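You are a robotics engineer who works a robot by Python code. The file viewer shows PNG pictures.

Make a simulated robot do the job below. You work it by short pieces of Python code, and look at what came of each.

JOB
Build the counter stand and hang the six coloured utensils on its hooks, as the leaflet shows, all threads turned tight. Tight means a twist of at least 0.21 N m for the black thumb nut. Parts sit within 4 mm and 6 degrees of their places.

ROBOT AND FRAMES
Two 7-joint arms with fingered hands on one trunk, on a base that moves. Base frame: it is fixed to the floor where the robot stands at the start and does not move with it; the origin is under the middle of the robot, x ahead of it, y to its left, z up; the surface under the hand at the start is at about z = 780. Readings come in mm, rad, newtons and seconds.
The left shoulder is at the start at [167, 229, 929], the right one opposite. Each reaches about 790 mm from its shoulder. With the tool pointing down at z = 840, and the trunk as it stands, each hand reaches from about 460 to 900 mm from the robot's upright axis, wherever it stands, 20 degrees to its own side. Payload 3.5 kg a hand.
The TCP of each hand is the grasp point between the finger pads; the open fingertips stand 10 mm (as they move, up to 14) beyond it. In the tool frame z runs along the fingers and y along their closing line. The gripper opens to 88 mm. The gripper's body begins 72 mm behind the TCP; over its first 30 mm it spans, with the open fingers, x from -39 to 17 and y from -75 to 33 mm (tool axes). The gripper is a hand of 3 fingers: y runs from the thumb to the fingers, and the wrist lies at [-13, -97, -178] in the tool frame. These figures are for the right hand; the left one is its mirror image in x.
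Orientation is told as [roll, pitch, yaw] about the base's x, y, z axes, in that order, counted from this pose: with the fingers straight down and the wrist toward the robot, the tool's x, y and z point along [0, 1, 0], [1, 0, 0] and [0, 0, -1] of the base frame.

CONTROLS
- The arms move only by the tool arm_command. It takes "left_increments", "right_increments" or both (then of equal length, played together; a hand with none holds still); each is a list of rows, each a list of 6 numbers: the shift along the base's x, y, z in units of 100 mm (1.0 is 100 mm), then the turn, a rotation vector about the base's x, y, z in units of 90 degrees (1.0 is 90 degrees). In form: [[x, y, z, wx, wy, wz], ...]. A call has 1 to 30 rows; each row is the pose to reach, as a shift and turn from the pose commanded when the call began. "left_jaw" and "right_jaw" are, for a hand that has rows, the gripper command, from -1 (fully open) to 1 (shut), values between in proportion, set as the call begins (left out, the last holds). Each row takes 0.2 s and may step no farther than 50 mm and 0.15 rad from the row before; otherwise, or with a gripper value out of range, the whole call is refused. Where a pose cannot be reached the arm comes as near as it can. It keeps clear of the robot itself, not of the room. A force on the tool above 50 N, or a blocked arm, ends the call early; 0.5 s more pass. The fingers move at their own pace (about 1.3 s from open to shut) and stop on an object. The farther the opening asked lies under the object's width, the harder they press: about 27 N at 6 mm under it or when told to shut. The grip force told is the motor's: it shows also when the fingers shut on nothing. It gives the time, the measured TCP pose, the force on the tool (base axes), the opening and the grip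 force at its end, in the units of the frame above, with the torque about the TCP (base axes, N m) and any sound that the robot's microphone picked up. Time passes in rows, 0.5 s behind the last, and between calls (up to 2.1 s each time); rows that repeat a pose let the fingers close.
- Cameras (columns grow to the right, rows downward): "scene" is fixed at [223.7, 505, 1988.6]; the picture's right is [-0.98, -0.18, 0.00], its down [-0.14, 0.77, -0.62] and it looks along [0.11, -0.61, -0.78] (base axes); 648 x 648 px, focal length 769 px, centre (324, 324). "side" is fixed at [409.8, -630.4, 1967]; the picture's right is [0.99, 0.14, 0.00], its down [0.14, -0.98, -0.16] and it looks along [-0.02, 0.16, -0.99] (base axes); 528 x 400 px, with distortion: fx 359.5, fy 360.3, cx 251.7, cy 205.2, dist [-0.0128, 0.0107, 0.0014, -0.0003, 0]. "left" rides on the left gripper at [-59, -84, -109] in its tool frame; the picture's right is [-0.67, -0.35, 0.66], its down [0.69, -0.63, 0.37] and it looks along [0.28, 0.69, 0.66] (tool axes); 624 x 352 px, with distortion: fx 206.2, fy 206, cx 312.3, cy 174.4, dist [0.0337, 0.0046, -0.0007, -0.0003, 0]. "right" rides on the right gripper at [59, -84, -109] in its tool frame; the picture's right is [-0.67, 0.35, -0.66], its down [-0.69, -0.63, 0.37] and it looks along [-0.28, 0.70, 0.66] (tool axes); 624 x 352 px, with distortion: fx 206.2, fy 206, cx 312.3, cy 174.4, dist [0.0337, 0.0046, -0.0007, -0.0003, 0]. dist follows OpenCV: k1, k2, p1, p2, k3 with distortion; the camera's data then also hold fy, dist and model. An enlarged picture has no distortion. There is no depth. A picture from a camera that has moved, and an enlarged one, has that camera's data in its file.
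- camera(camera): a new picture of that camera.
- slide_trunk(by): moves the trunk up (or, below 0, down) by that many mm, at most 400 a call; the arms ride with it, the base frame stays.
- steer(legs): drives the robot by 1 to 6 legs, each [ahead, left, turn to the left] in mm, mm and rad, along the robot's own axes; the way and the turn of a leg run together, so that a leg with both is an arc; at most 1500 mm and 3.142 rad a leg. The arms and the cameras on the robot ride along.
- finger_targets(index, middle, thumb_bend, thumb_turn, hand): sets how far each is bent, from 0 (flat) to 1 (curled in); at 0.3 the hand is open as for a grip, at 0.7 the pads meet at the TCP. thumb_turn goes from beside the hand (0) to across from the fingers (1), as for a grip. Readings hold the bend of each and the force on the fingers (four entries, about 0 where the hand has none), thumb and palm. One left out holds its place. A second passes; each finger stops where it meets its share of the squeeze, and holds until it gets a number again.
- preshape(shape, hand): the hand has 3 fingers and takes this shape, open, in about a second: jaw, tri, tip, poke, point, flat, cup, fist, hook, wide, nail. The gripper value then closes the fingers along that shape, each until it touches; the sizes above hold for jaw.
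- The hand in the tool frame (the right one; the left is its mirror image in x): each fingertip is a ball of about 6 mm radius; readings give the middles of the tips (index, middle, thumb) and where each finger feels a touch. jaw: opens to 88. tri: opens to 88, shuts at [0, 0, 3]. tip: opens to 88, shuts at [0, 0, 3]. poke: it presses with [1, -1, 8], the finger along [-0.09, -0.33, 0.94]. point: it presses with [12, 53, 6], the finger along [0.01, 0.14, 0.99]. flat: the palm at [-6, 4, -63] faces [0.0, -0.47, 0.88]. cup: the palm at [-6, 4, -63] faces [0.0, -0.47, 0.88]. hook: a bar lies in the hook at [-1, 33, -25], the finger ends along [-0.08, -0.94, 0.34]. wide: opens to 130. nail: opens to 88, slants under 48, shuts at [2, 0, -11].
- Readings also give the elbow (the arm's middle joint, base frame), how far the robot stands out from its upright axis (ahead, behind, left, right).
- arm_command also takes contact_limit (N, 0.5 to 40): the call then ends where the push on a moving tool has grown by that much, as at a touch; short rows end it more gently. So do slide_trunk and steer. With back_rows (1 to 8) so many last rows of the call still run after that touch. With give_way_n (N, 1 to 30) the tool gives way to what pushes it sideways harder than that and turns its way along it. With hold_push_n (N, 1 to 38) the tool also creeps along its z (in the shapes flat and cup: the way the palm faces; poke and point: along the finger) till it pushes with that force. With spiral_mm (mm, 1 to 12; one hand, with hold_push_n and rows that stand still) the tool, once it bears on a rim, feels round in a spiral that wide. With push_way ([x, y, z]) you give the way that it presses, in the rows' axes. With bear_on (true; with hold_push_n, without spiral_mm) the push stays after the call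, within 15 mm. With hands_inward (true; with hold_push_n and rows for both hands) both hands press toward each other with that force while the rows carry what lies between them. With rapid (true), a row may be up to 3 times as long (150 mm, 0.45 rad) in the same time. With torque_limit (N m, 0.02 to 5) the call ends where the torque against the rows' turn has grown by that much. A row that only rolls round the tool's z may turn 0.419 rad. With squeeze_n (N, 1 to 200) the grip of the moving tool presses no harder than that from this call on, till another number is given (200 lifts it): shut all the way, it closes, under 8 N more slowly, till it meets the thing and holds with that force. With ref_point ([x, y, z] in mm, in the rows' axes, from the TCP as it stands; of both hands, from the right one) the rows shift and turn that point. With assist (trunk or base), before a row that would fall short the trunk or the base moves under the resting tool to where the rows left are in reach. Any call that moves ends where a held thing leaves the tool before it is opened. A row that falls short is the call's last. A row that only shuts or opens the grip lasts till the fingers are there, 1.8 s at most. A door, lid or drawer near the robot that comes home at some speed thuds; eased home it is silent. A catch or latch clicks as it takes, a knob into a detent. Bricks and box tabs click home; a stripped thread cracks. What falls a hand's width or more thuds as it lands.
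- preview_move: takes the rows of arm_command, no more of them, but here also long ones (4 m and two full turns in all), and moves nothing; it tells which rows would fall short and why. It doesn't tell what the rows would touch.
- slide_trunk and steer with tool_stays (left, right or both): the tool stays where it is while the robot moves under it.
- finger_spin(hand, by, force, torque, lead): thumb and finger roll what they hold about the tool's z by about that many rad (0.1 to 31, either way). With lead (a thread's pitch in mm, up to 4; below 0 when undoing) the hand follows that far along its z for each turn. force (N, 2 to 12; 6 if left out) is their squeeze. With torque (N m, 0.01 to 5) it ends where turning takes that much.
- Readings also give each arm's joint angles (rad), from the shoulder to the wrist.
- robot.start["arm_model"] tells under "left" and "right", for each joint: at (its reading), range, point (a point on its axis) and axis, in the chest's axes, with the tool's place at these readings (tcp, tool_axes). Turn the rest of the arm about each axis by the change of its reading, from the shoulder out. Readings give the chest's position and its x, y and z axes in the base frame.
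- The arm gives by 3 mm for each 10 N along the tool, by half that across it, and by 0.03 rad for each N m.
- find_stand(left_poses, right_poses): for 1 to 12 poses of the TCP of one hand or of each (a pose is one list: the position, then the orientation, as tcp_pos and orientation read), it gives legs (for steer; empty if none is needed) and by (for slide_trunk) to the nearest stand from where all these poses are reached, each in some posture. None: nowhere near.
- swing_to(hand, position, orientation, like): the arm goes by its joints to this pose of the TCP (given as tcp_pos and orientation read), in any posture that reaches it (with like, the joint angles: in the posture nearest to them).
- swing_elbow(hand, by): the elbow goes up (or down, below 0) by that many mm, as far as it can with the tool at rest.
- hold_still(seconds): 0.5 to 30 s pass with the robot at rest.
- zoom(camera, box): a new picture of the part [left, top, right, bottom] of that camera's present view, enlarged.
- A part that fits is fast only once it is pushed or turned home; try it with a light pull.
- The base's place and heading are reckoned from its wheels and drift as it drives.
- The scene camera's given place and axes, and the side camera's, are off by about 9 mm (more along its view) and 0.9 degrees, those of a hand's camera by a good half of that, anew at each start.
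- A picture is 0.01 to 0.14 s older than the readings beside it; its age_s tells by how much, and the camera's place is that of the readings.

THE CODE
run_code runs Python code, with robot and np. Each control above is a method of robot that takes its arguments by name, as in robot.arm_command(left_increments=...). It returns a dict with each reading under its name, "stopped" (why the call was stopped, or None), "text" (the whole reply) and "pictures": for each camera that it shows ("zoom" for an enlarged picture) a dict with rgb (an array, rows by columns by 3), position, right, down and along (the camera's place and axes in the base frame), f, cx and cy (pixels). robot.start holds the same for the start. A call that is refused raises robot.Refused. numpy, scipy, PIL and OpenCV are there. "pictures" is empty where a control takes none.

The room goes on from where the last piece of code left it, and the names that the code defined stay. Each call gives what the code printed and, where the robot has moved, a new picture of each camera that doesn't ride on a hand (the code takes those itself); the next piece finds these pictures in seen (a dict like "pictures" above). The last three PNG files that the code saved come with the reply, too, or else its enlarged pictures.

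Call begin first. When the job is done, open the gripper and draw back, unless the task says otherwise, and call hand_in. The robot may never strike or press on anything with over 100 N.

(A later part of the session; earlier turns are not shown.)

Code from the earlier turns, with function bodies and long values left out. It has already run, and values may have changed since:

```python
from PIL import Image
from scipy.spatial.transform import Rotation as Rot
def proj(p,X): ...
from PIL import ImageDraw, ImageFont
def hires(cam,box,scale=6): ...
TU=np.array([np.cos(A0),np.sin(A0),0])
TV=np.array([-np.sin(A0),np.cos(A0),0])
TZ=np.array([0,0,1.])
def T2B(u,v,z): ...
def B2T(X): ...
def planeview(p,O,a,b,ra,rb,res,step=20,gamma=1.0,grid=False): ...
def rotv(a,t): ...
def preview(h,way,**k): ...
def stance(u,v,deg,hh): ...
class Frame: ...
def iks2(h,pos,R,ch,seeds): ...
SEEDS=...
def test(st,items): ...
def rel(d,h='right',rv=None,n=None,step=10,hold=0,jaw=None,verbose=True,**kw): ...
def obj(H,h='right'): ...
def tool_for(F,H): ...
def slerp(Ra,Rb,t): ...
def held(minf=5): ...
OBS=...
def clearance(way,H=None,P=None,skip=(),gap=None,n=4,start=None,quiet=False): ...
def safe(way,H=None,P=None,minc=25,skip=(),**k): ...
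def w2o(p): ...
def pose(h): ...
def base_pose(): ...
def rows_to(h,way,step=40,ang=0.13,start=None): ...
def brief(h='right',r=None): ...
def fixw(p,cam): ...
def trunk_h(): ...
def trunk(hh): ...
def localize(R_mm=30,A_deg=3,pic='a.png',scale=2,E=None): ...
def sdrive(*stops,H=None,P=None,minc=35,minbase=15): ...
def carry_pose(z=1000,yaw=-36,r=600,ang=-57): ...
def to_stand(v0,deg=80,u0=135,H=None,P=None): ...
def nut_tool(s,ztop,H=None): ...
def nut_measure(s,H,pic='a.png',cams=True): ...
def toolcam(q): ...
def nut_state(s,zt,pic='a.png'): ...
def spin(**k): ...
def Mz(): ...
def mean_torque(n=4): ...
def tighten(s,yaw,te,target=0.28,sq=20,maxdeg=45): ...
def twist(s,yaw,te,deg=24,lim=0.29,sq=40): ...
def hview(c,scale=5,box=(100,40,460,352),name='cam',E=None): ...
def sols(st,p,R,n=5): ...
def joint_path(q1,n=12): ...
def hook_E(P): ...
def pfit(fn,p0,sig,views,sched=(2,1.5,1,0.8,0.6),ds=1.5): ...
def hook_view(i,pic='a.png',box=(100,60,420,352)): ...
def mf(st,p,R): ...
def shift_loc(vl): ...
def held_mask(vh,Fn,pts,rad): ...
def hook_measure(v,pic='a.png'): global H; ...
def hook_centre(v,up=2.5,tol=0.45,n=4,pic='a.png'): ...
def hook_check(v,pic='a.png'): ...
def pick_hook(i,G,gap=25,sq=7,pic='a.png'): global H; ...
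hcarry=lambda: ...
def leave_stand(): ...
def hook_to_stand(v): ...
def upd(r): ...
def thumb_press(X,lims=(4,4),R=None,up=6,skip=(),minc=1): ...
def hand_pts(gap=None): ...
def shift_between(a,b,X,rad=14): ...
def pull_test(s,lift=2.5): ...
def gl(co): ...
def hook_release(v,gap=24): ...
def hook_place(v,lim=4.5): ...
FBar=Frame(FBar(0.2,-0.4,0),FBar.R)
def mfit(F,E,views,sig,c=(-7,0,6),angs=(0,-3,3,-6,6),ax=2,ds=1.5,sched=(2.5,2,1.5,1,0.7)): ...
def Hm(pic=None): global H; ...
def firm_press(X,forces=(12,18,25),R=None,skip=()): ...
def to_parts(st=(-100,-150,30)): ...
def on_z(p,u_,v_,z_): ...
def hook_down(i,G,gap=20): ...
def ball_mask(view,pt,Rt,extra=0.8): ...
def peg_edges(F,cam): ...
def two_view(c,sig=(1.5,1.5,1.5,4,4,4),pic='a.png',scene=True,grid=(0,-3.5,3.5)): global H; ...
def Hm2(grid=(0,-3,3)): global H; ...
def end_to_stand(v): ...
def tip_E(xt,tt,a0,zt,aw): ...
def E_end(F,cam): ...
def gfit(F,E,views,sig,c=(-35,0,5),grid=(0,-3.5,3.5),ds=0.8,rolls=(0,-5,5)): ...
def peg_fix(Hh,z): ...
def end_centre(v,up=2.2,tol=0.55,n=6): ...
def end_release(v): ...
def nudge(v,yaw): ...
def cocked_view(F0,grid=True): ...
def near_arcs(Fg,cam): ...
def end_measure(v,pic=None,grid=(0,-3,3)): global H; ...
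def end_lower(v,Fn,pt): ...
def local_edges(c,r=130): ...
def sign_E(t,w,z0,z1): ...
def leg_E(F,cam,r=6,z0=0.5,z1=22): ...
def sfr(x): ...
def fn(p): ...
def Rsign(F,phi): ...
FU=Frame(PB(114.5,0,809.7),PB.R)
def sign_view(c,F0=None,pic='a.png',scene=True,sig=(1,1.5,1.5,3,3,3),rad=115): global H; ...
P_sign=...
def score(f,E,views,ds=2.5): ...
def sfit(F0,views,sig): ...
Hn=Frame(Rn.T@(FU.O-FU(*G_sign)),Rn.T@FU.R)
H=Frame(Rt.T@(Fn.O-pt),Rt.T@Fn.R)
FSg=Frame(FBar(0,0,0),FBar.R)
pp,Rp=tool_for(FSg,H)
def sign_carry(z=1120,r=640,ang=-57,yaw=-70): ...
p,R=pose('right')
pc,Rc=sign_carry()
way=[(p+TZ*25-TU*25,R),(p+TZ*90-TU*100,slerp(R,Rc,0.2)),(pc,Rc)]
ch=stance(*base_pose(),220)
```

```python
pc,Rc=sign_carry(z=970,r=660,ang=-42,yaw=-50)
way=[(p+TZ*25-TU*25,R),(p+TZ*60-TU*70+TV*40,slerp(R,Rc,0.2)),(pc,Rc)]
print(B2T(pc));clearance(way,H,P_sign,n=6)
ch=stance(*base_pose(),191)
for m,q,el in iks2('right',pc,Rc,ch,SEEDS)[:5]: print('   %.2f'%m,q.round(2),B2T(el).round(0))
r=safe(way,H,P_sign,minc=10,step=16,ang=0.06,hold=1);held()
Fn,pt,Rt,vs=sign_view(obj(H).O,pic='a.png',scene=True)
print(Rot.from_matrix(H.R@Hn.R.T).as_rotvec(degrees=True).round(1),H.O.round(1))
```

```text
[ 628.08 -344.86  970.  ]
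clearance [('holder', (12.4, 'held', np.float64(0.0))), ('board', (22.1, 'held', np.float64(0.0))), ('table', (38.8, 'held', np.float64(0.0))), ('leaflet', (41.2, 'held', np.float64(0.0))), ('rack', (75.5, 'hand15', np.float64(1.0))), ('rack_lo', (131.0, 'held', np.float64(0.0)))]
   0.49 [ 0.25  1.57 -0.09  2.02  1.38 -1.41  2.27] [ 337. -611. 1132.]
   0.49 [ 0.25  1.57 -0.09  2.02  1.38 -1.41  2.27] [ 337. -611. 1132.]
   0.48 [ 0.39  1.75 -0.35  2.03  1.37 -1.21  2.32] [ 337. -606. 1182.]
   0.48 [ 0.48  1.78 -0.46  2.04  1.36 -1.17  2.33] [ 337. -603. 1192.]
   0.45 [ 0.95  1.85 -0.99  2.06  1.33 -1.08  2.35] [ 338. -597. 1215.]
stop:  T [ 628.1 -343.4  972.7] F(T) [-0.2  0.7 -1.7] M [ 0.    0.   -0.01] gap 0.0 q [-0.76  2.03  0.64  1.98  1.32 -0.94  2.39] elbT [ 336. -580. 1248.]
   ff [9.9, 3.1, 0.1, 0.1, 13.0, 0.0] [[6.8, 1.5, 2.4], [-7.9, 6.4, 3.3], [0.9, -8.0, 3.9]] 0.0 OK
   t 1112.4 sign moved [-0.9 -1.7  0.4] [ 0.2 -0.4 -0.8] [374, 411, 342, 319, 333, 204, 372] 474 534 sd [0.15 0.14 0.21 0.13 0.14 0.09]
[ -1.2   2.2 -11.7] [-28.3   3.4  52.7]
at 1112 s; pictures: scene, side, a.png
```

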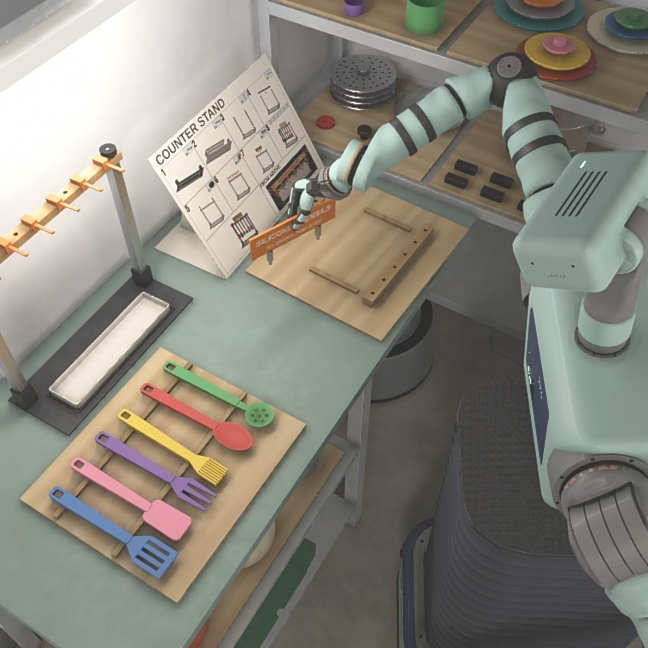

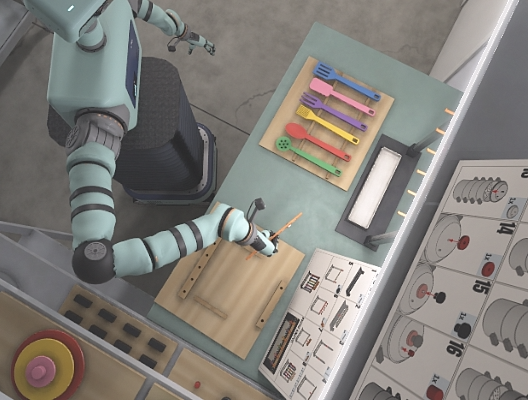

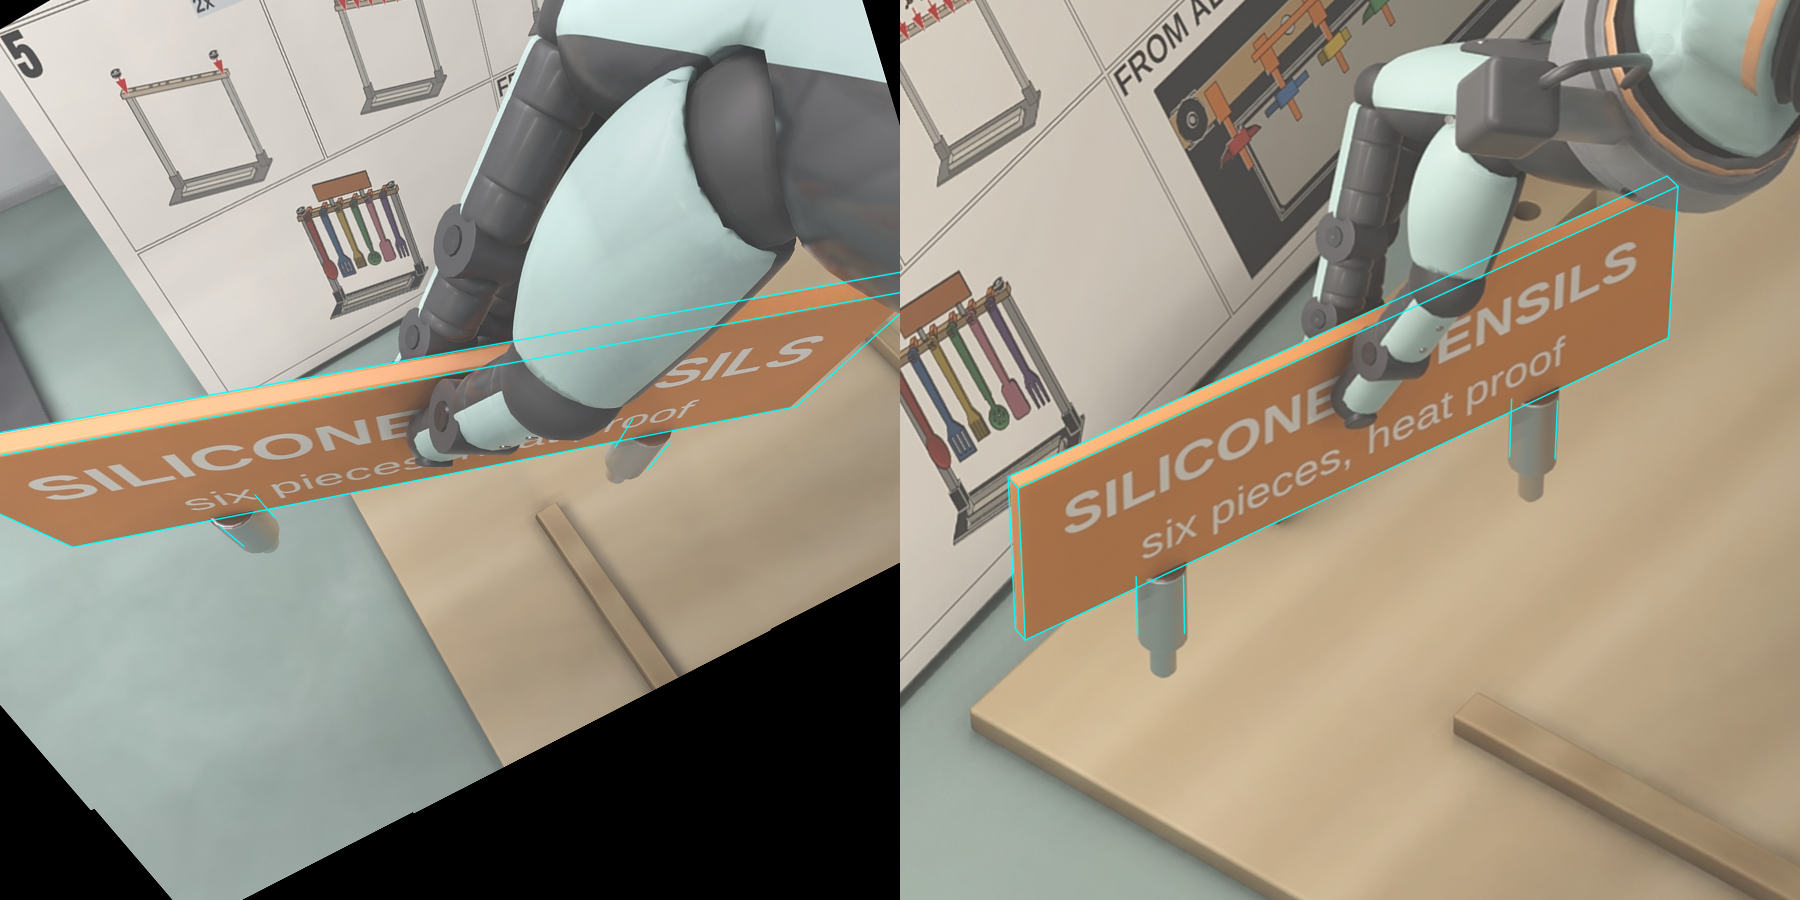

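```python
sdrive((None,None,80),(65,-260,None),H=H,P=P_sign);held()
localize(R_mm=27,A_deg=2.5)
```

```text
drive clearance [('utensils', 87), ('rack', 93), ('base/table', 93), ('board', 100)]
drive None [  68.9 -255.3   81.2] [506.0, 256.0, 462.0, 586.0]
   ff [9.6, 2.9, 0.0, 0.0, 12.6, 0.1] [[6.8, 1.5, 2.4], [-9.6, 5.6, 2.7], [0.9, -8.0, 3.9]] 0.0 OK
localize: peak 4.2, inliers 735/875, dz 1.4, sd [0.08 0.05 0.02] hand moved by [-4.7 -5.8  0. ] turn 0.14 base [  65.2 -262.4   79.7]
at 1116 s; pictures: scene, side, a.png
```

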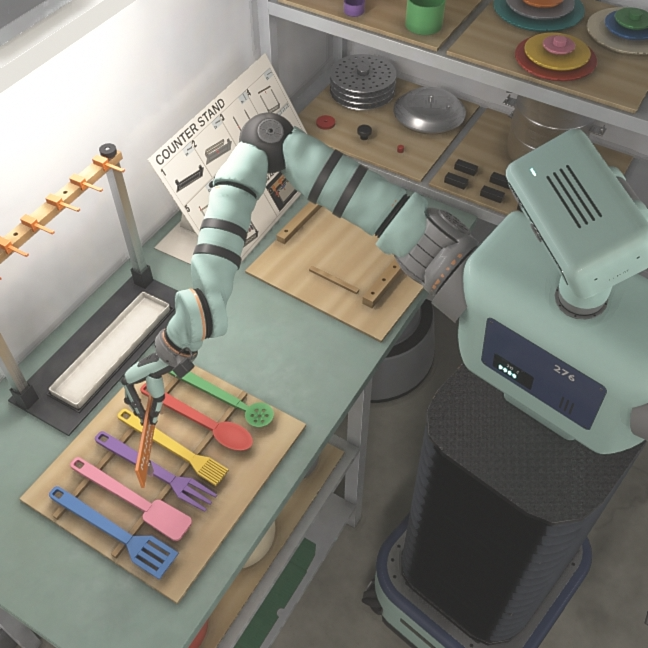

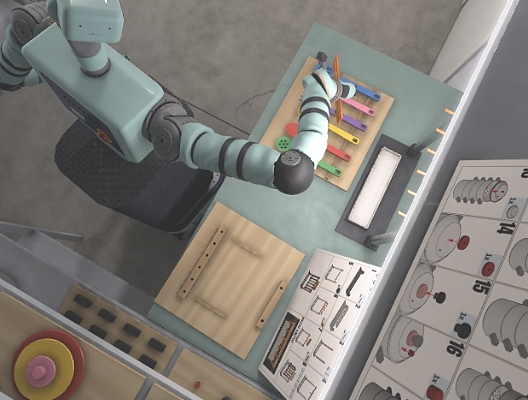

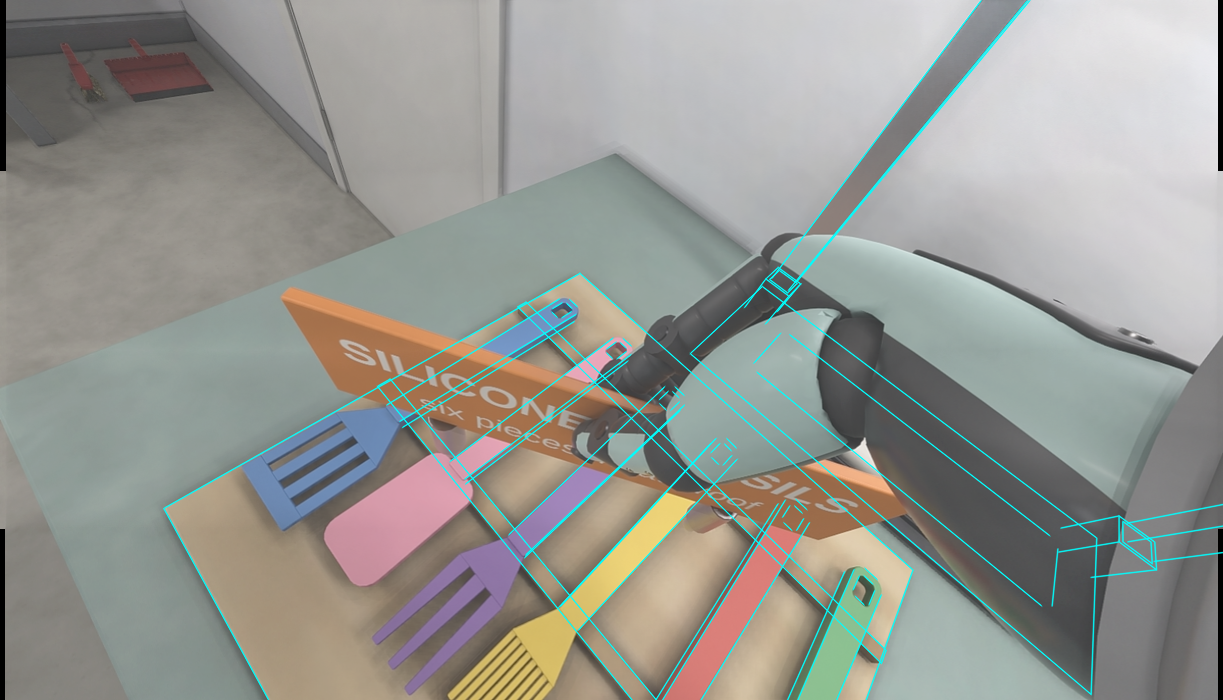

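```python
sdrive((135,-260,None),H=H,P=P_sign);held()
trunk(230);held()
pp,Rp=tool_for(FSg,H)
p,R=pose('right');print(B2T(p))
pf=pp+TZ*22-TU*110
way=[(T2B(720,60,1130),slerp(R,Rp,0.6)),(pf,Rp)]
clearance(way,H,P_sign,n=6)
rows=rows_to('right',way+[(pp+TZ*20,Rp),(pp,Rp)],30,0.1);print(robot.preview_move(right_increments=rows)['text'])
```

```text
drive clearance [('base/table', 22), ('utensils', 86), ('table', 116), ('base', 135)]
drive None [ 135.9 -259.7   79.4] [506.0, 263.0, 462.0, 587.0]
   ff [9.6, 2.9, 0.0, 0.1, 12.6, 0.1] [[6.8, 1.5, 2.4], [-9.6, 5.6, 2.7], [0.9, -8.0, 3.9]] 0.0 OK
trunk 230.0 None
   ff [9.5, 3.0, 0.0, 0.0, 12.7, 0.0] [[6.8, 1.5, 2.4], [-9.6, 5.6, 2.7], [0.9, -8.0, 3.9]] 0.0 OK
[ 655.7   139.79 1007.2 ]
clearance [('lamp', (28.5, 'hand15', np.float64(2.0))), ('arm-29', (51.7, 'held', np.float64(2.0))), ('arm87', (51.7, 'held', np.float64(2.0))), ('arm-87', (52.7, 'held', np.float64(2.0))), ('arm29', (52.7, 'held', np.float64(2.0))), ('arm145', (74.7, 'held', np.float64(1.96)))]
every row is in reach
right fingertips at the last pose, as now bent (base frame): [[862.0, -280.0, 1185.0], [858.0, -294.0, 1177.0], [849.0, -280.0, 1183.0]]
at 1119 s; pictures: scene, side
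```

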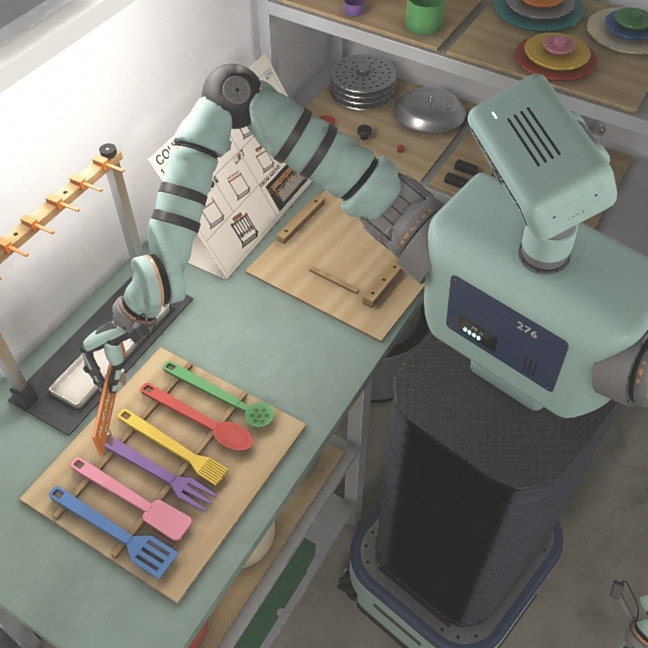

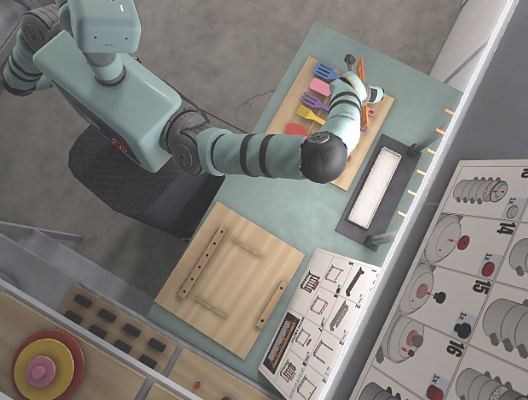

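```python
r=upd(robot.swing_elbow(hand='right',by=-70));brief();held()
p,R=pose('right')
way=[(T2B(720,60,1130),slerp(R,Rp,0.6)),(pf,Rp)]
r=safe(way,H,P_sign,minc=20,step=16,ang=0.06,hold=1);held()
Fn,pt,Rt,vs=sign_view(obj(H).O,pic='a.png',scene=True)
print(Rot.from_matrix(H.R@Hn.R.T).as_rotvec(degrees=True).round(1),H.O.round(1))
print(FBar.inv(Fn.O[None]).round(1),Rot.from_matrix(FBar.R.T@Fn.R).as_rotvec(degrees=True).round(1))
```

```text
stop:  T [ 656.4  138.8 1008.5] F(T) [-0.3  0.1 -0.6] M [-0.02 -0.01  0.01] gap 0.0 q [-0.96  2.08  0.79  1.92  1.33 -0.92  2.37] elbT [ 654. -236. 1291.]
   ff [9.7, 3.1, 0.1, 0.0, 12.6, 0.0] [[6.8, 1.5, 2.4], [-9.6, 5.6, 2.7], [0.9, -8.0, 3.9]] 0.0 OK
stop:  T [ 799.5  -18.2 1205.6] F(T) [-0.2  0.4 -0.7] M [ 0.01 -0.01 -0.01] gap 0.0 q [-0.66  1.62  1.26  1.75  1.91 -2.04  2.36] elbT [ 667. -347. 1229.]
   ff [9.5, 3.0, 0.0, 0.1, 12.5, 0.0] [[6.8, 1.5, 2.4], [-9.6, 5.6, 2.7], [0.9, -8.0, 3.9]] 0.0 OK
   t 1124.8 sign moved [ 0.9  1.  -2.4] [0.2 0.  0.7] [395] 486 538 sd [0.14 0.14 0.17 0.11 0.15 0.08]
[ -0.7   2.4 -12.3] [-28.1   4.3  55.4]
[[-109.7    6.    19.5]] [0.4 0.5 0.9]
at 1125 s; pictures: scene, side, a.png
```

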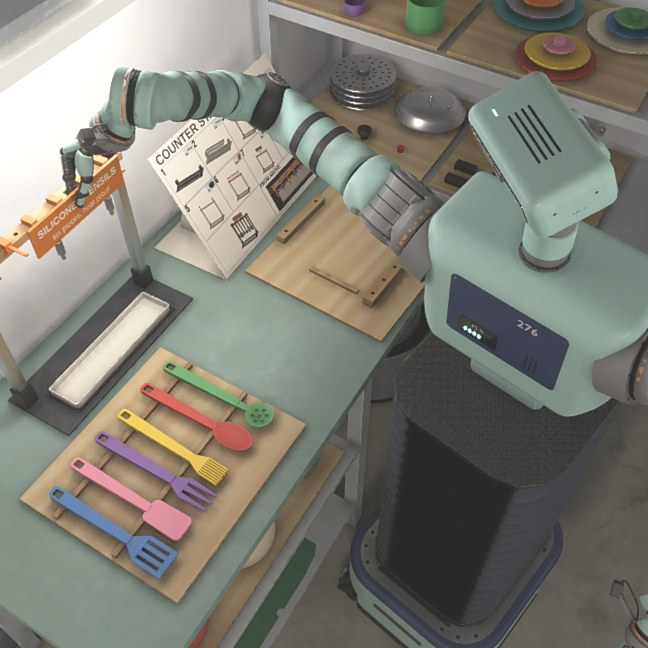

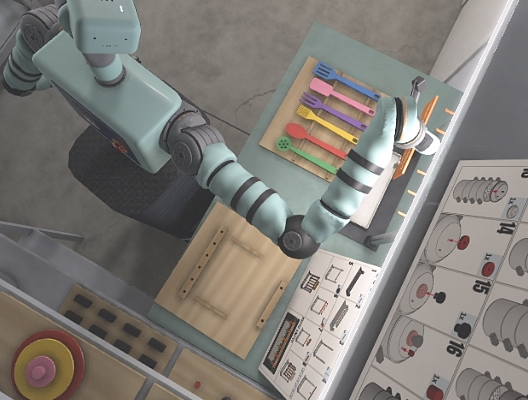

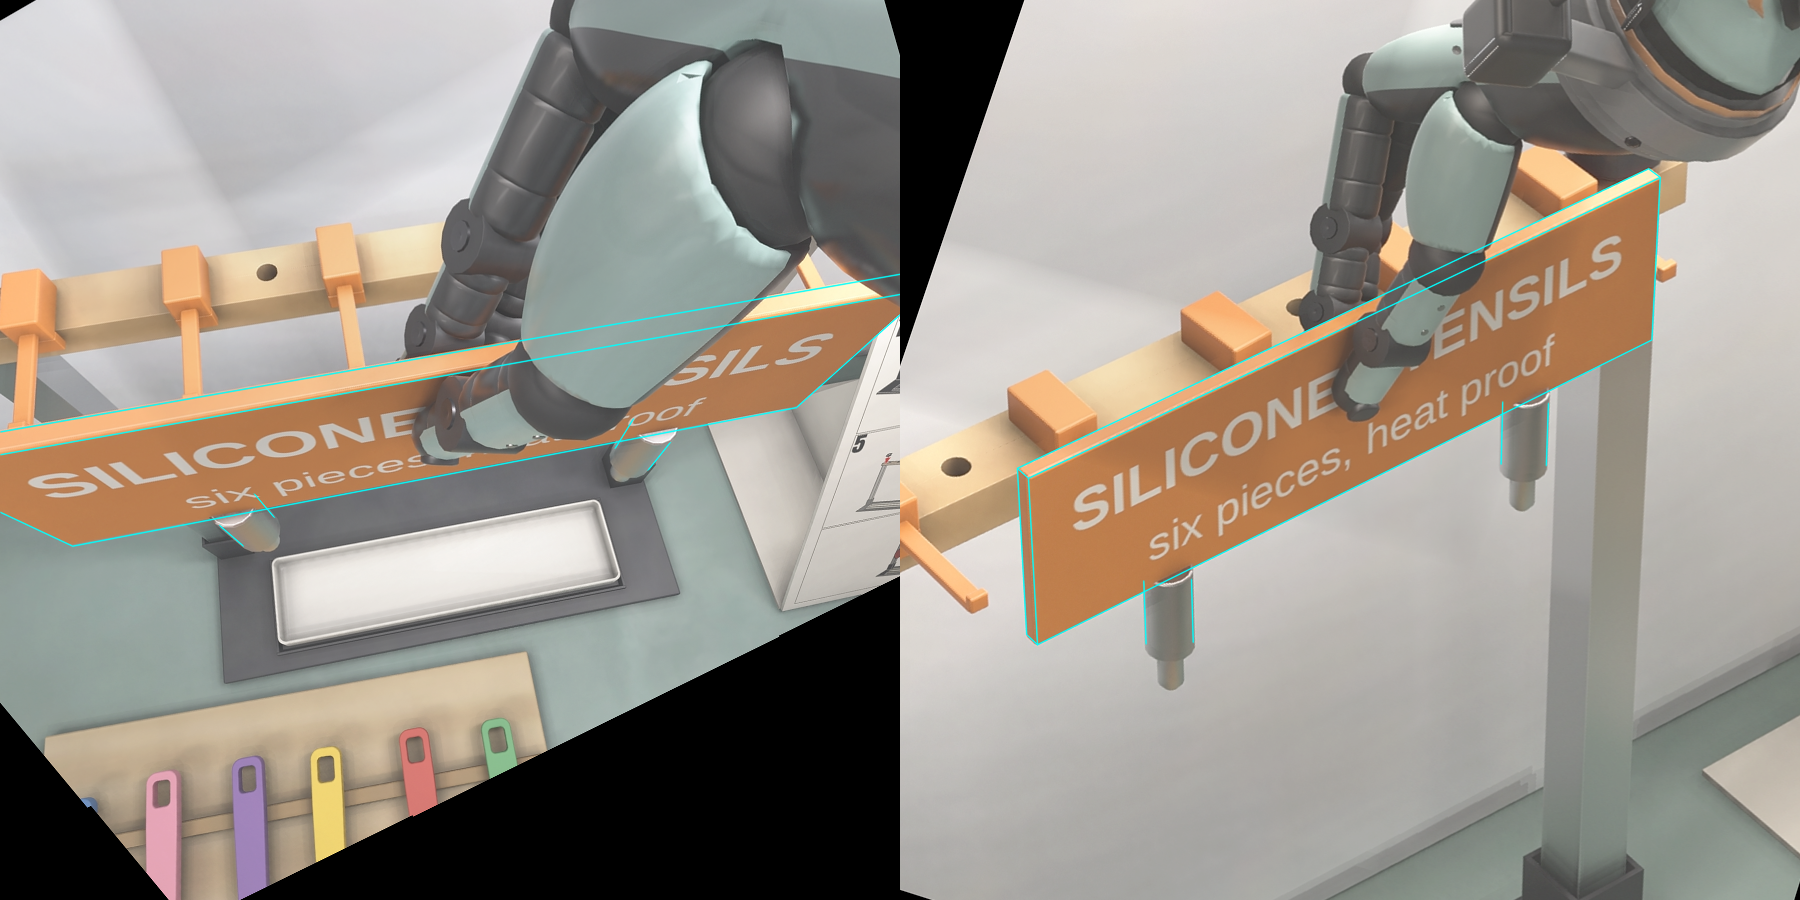

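```python
def sg_state(Fn):
    pins=[FBar.inv(Fn(0,s*58,-14)[None])[0]-np.array([0,s*58,0]) for s in(1,-1)]
    print('pin tips L',pins[0].round(1),'R',pins[1].round(1),'rot',Rot.from_matrix(FBar.R.T@Fn.R).as_rotvec(degrees=True).round(1));return pins
def sg_to(Fn,Fg,pt,frac=1.0,**k):
    """move so that the sign goes from Fn to Fg"""
    dR=Fg.R@Fn.R.T;rv=Rot.from_matrix(dR).as_rotvec(degrees=True)
    return rel((Fg.O-Fn.O)*frac,rv=rv*frac,ref_point=Fn.O-pt,**k)
Fg=Frame(FBar(-45,0,22),FBar.R)
print(clearance([tool_for(Frame(FBar(0,0,22),FBar.R),H)],H,P_sign,n=6))
sg_to(Fn,Fg,pt,step=12,hold=1,contact_limit=4);held()
Fn,pt,Rt,vs=sign_view(obj(H).O,pic='a.png',scene=True);sg_state(Fn)
q=hires('side',(380,60,500,220),5);Image.fromarray(q['rgb']).save('b.png')
```

```text
clearance [('lamp', (6.7, 'hand15', np.float64(1.0))), ('top', (6.8, 'held', np.float64(0.86))), ('hk87', (16.2, 'held', np.float64(0.82))), ('hk-87', (16.6, 'held', np.float64(1.0))), ('hk-29', (16.6, 'held', np.float64(0.82))), ('hk29', (16.6, 'held', np.float64(1.0)))]
6.7
stop:  T [ 864.5  -23.5 1207.4] F(T) [ 1.2  0.4 -0.7] M [ 0.01 -0.01 -0.01] gap 0.0 q [-0.61  1.67  1.17  1.49  1.8  -1.88  2.11] elbT [ 666. -333. 1236.]
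   ff [9.5, 2.9, 0.0, 0.0, 12.5, 0.0] [[6.8, 1.5, 2.4], [-9.6, 5.6, 2.7], [0.9, -8.0, 3.9]] 0.0 OK
   t 1127.9 sign moved [ 0.1  0.3 -0.2] [-0.1 -0.1 -0. ] [400] 461 509 sd [0.13 0.16 0.16 0.12 0.14 0.09]
pin tips L [-43.3   0.    7.3] R [-43.8   0.    7.6] rot [-0.1 -0.3 -0.3]
at 1128 s; pictures: scene, side, a.png, b.png
```

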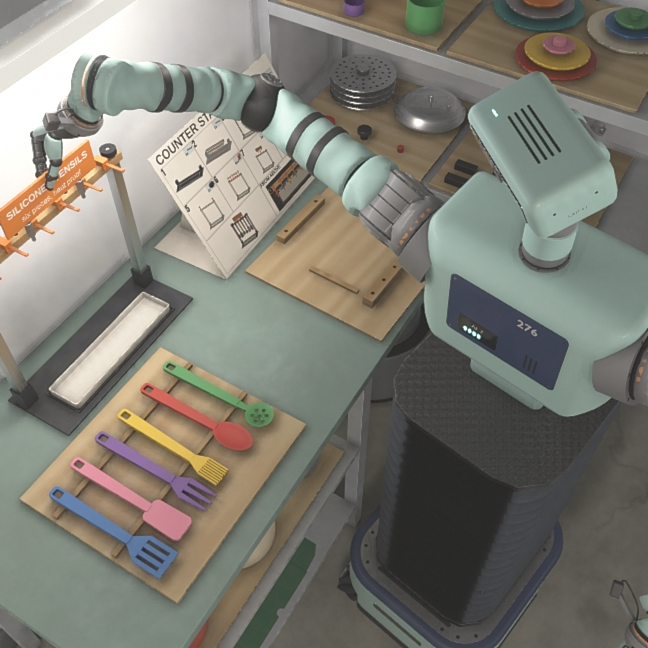

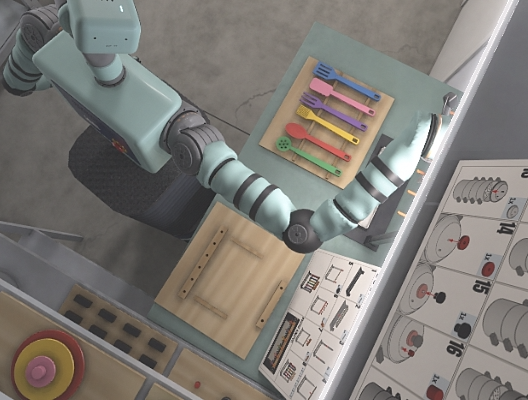

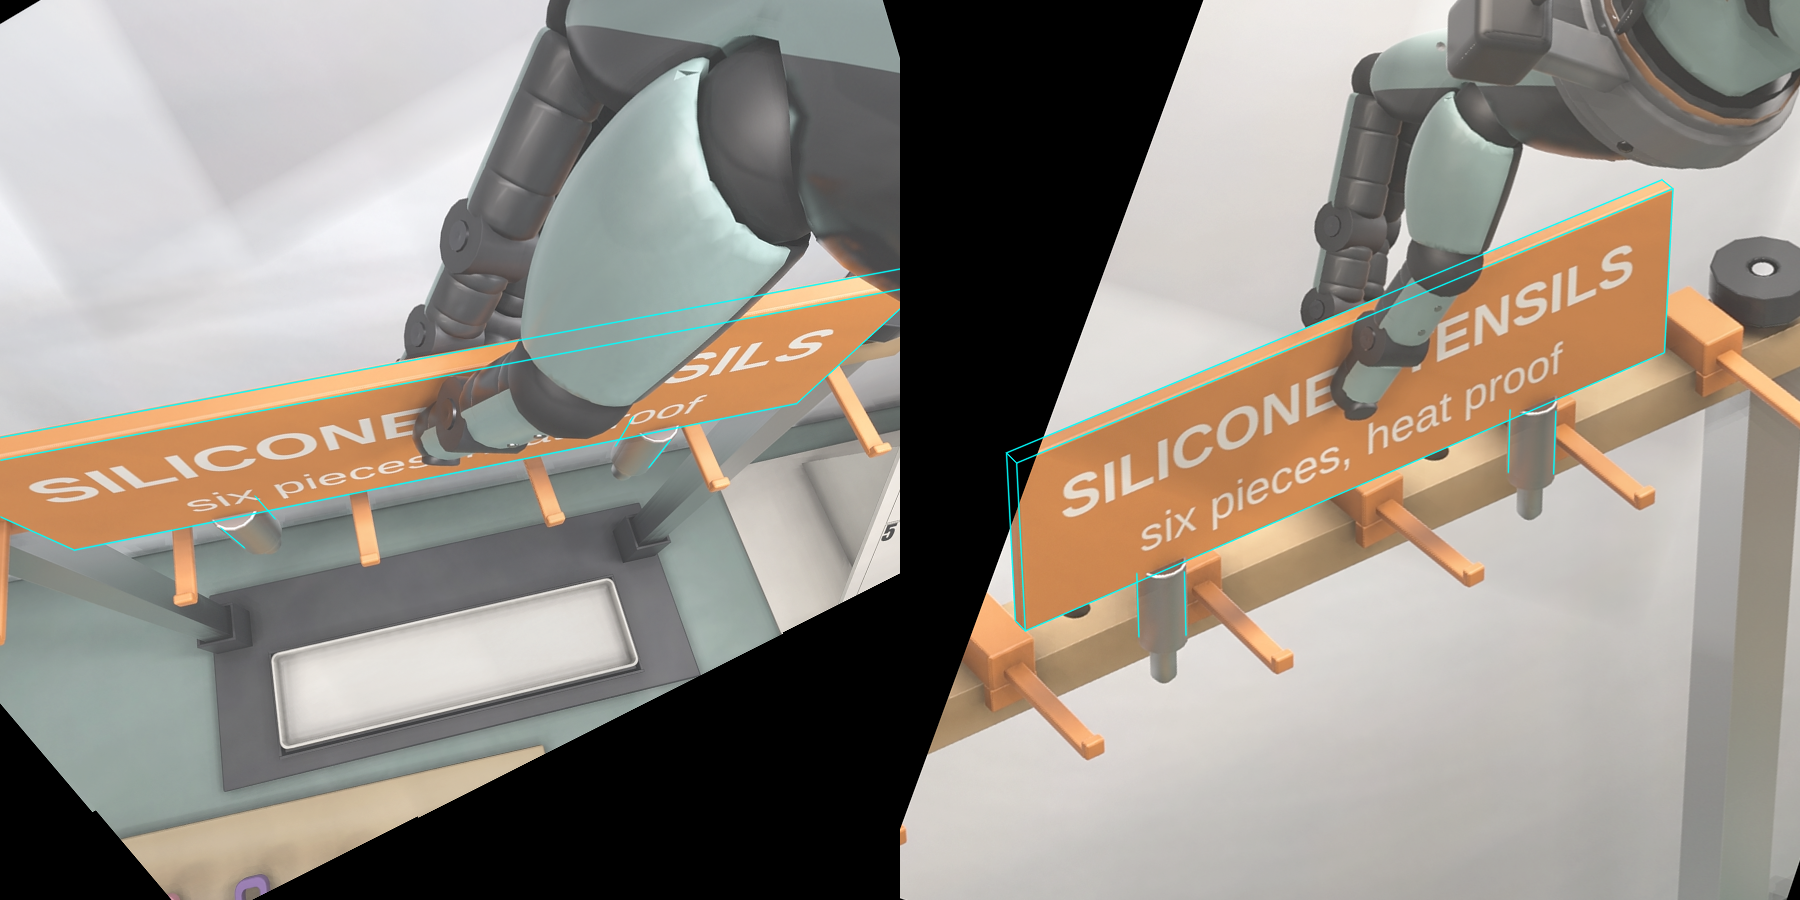

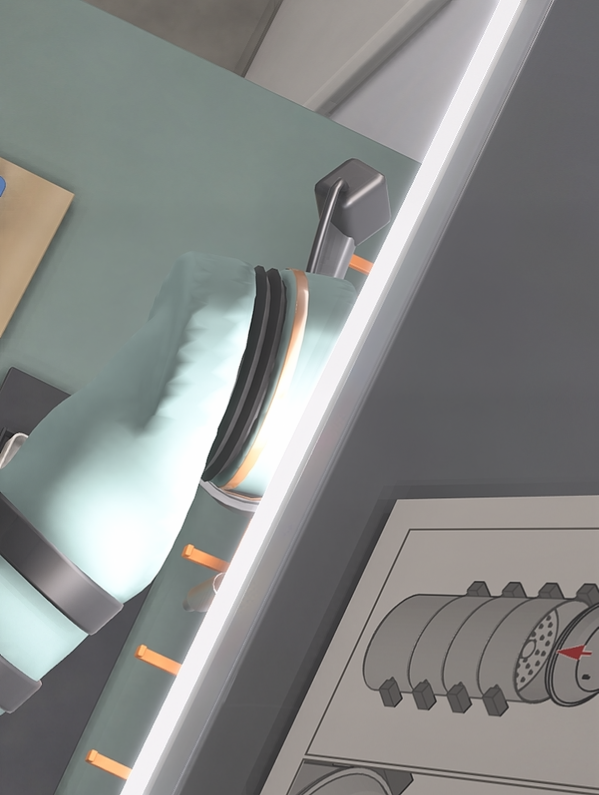

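```python
p,R=pose('right');w=p+R@np.array([-13,-97,-178.]);print('wrist',B2T(w))
qs=fixw(hires('scene',(0,0,200,160),5),'scene');qd=fixw(hires('side',(380,40,528,220),5),'side')
def ov(q):
    I=Image.fromarray(q['rgb']).copy();d=ImageDraw.Draw(I)
    for (u,z,c) in[(760,1432,'red'),(760,1460,'blue'),(790,1432,'green')]:
        uv=proj(q,np.array([T2B(u,v,z) for v in np.linspace(-400,300,30)]));d.line([tuple(x) for x in uv],fill=c)
    a=np.array(q['along']);e1=np.array(q['right']);e2=np.array(q['down']);ray=(w-q['position']);ray/=np.linalg.norm(ray);e1=e1-ray*(e1@ray);e1/=np.linalg.norm(e1);e2=np.cross(ray,e1)
    for rr in(45,55):
        uv=proj(q,np.array([w+rr*(np.cos(t)*e1+np.sin(t)*e2) for t in np.linspace(0,6.3,40)]));d.line([tuple(x) for x in uv],fill='yellow')
    return I
a,b=ov(qs),ov(qd);I=Image.new('RGB',(a.width+b.width,max(a.height,b.height)));I.paste(a,(0,0));I.paste(b,(a.width,0));I.save('a.png')
```

```text
wrist [ 770.14 -100.77 1369.84]
at 1128 s; pictures: a.png
```

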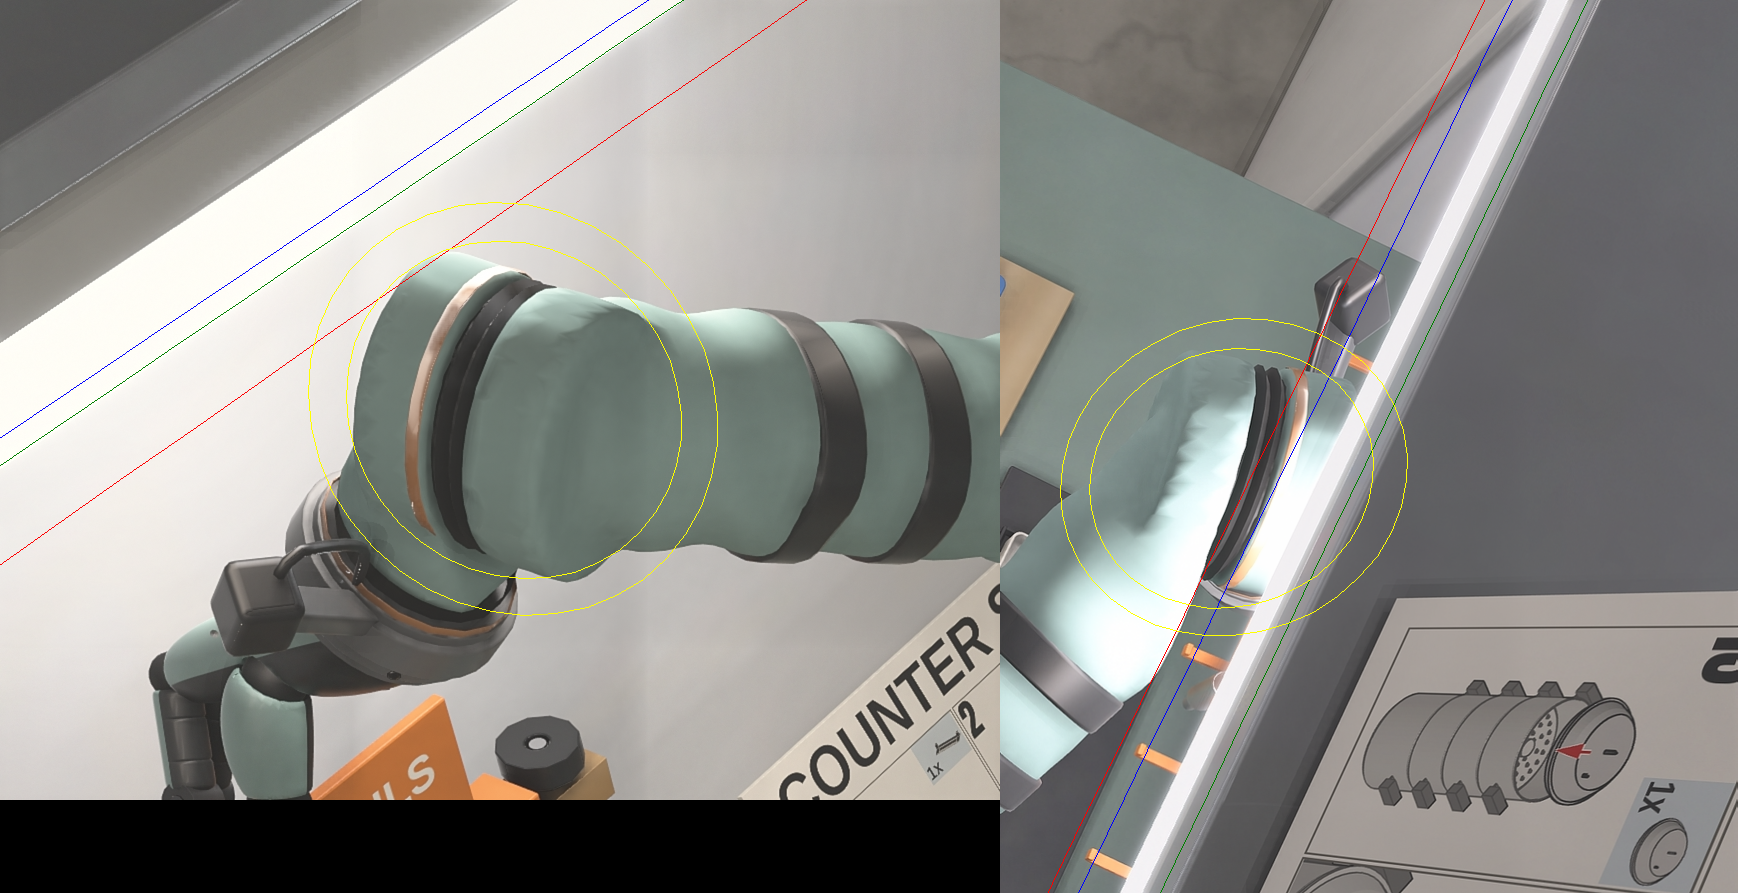

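```python
Fg=Frame(FBar(0,0,20),FBar.R)
sg_to(Fn,Fg,pt,step=8,hold=1,contact_limit=3);held()
Fn,pt,Rt,vs=sign_view(obj(H).O,pic='a.png',scene=True);sg_state(Fn)
def pin_pic(Fn,vs,name='b.png',rad=18):
    ims=[]
    for v in vs:
        for s in(1,-1):
            c=FBar(0,s*58,4);ray=c-v['position'];ray/=np.linalg.norm(ray);e1=np.cross(ray,TZ);e1/=np.linalg.norm(e1);e2=np.cross(e1,ray)
            I=planeview(v,c,e1,e2,(-rad,rad),(rad,-rad),12,step=0);d=ImageDraw.Draw(I)
            def pr(X):
                X=np.atleast_2d(X);D=X-v['position'];Y=v['position']+D*(((c-v['position'])@ray)/(D@ray))[:,None]-c;return [((y@e1+rad)*12,(rad-y@e2)*12) for y in Y]
            t=np.linspace(0,6.29,30)
            d.line(pr([FBar(4*np.cos(a),s*58+4*np.sin(a),0) for a in t]),fill='lime')
            d.line(pr([Fn(3.45*np.cos(a),s*58+3.45*np.sin(a),-12.5) for a in t]),fill='cyan')
            d.line(pr([Fn(6.4*np.cos(a),s*58+6.4*np.sin(a),0) for a in t]),fill='cyan')
            ims.append(I)
    I=Image.new('RGB',(sum(i.width for i in ims),ims[0].height))
    for k,i in enumerate(ims): I.paste(i,(k*i.width,0))
    I.save(name)
pin_pic(Fn,vs)
```

```text
stop:  T [ 907.2  -23.5 1205.3] F(T) [-1.  -0.2 -1.2] M [-0.03 -0.01  0.01] gap 0.0 q [-0.58  1.74  1.07  1.27  1.78 -1.73  1.92] elbT [ 669. -315. 1246.]
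   ff [9.5, 3.0, 0.0, 0.0, 12.5, 0.1] [[6.8, 1.5, 2.4], [-9.6, 5.6, 2.7], [0.9, -8.0, 3.9]] 0.0 OK
   t 1130.0 sign moved [0.1 0.6 0.1] [-0.  -0.  -0.1] [343] 384 443 sd [0.14 0.27 0.18 0.18 0.15 0.12]
pin tips L [-0.   0.1  6.2] R [-0.9  0.1  6.5] rot [-0.2 -0.3 -0.4]
at 1130 s; pictures: scene, side, a.png, b.png
```

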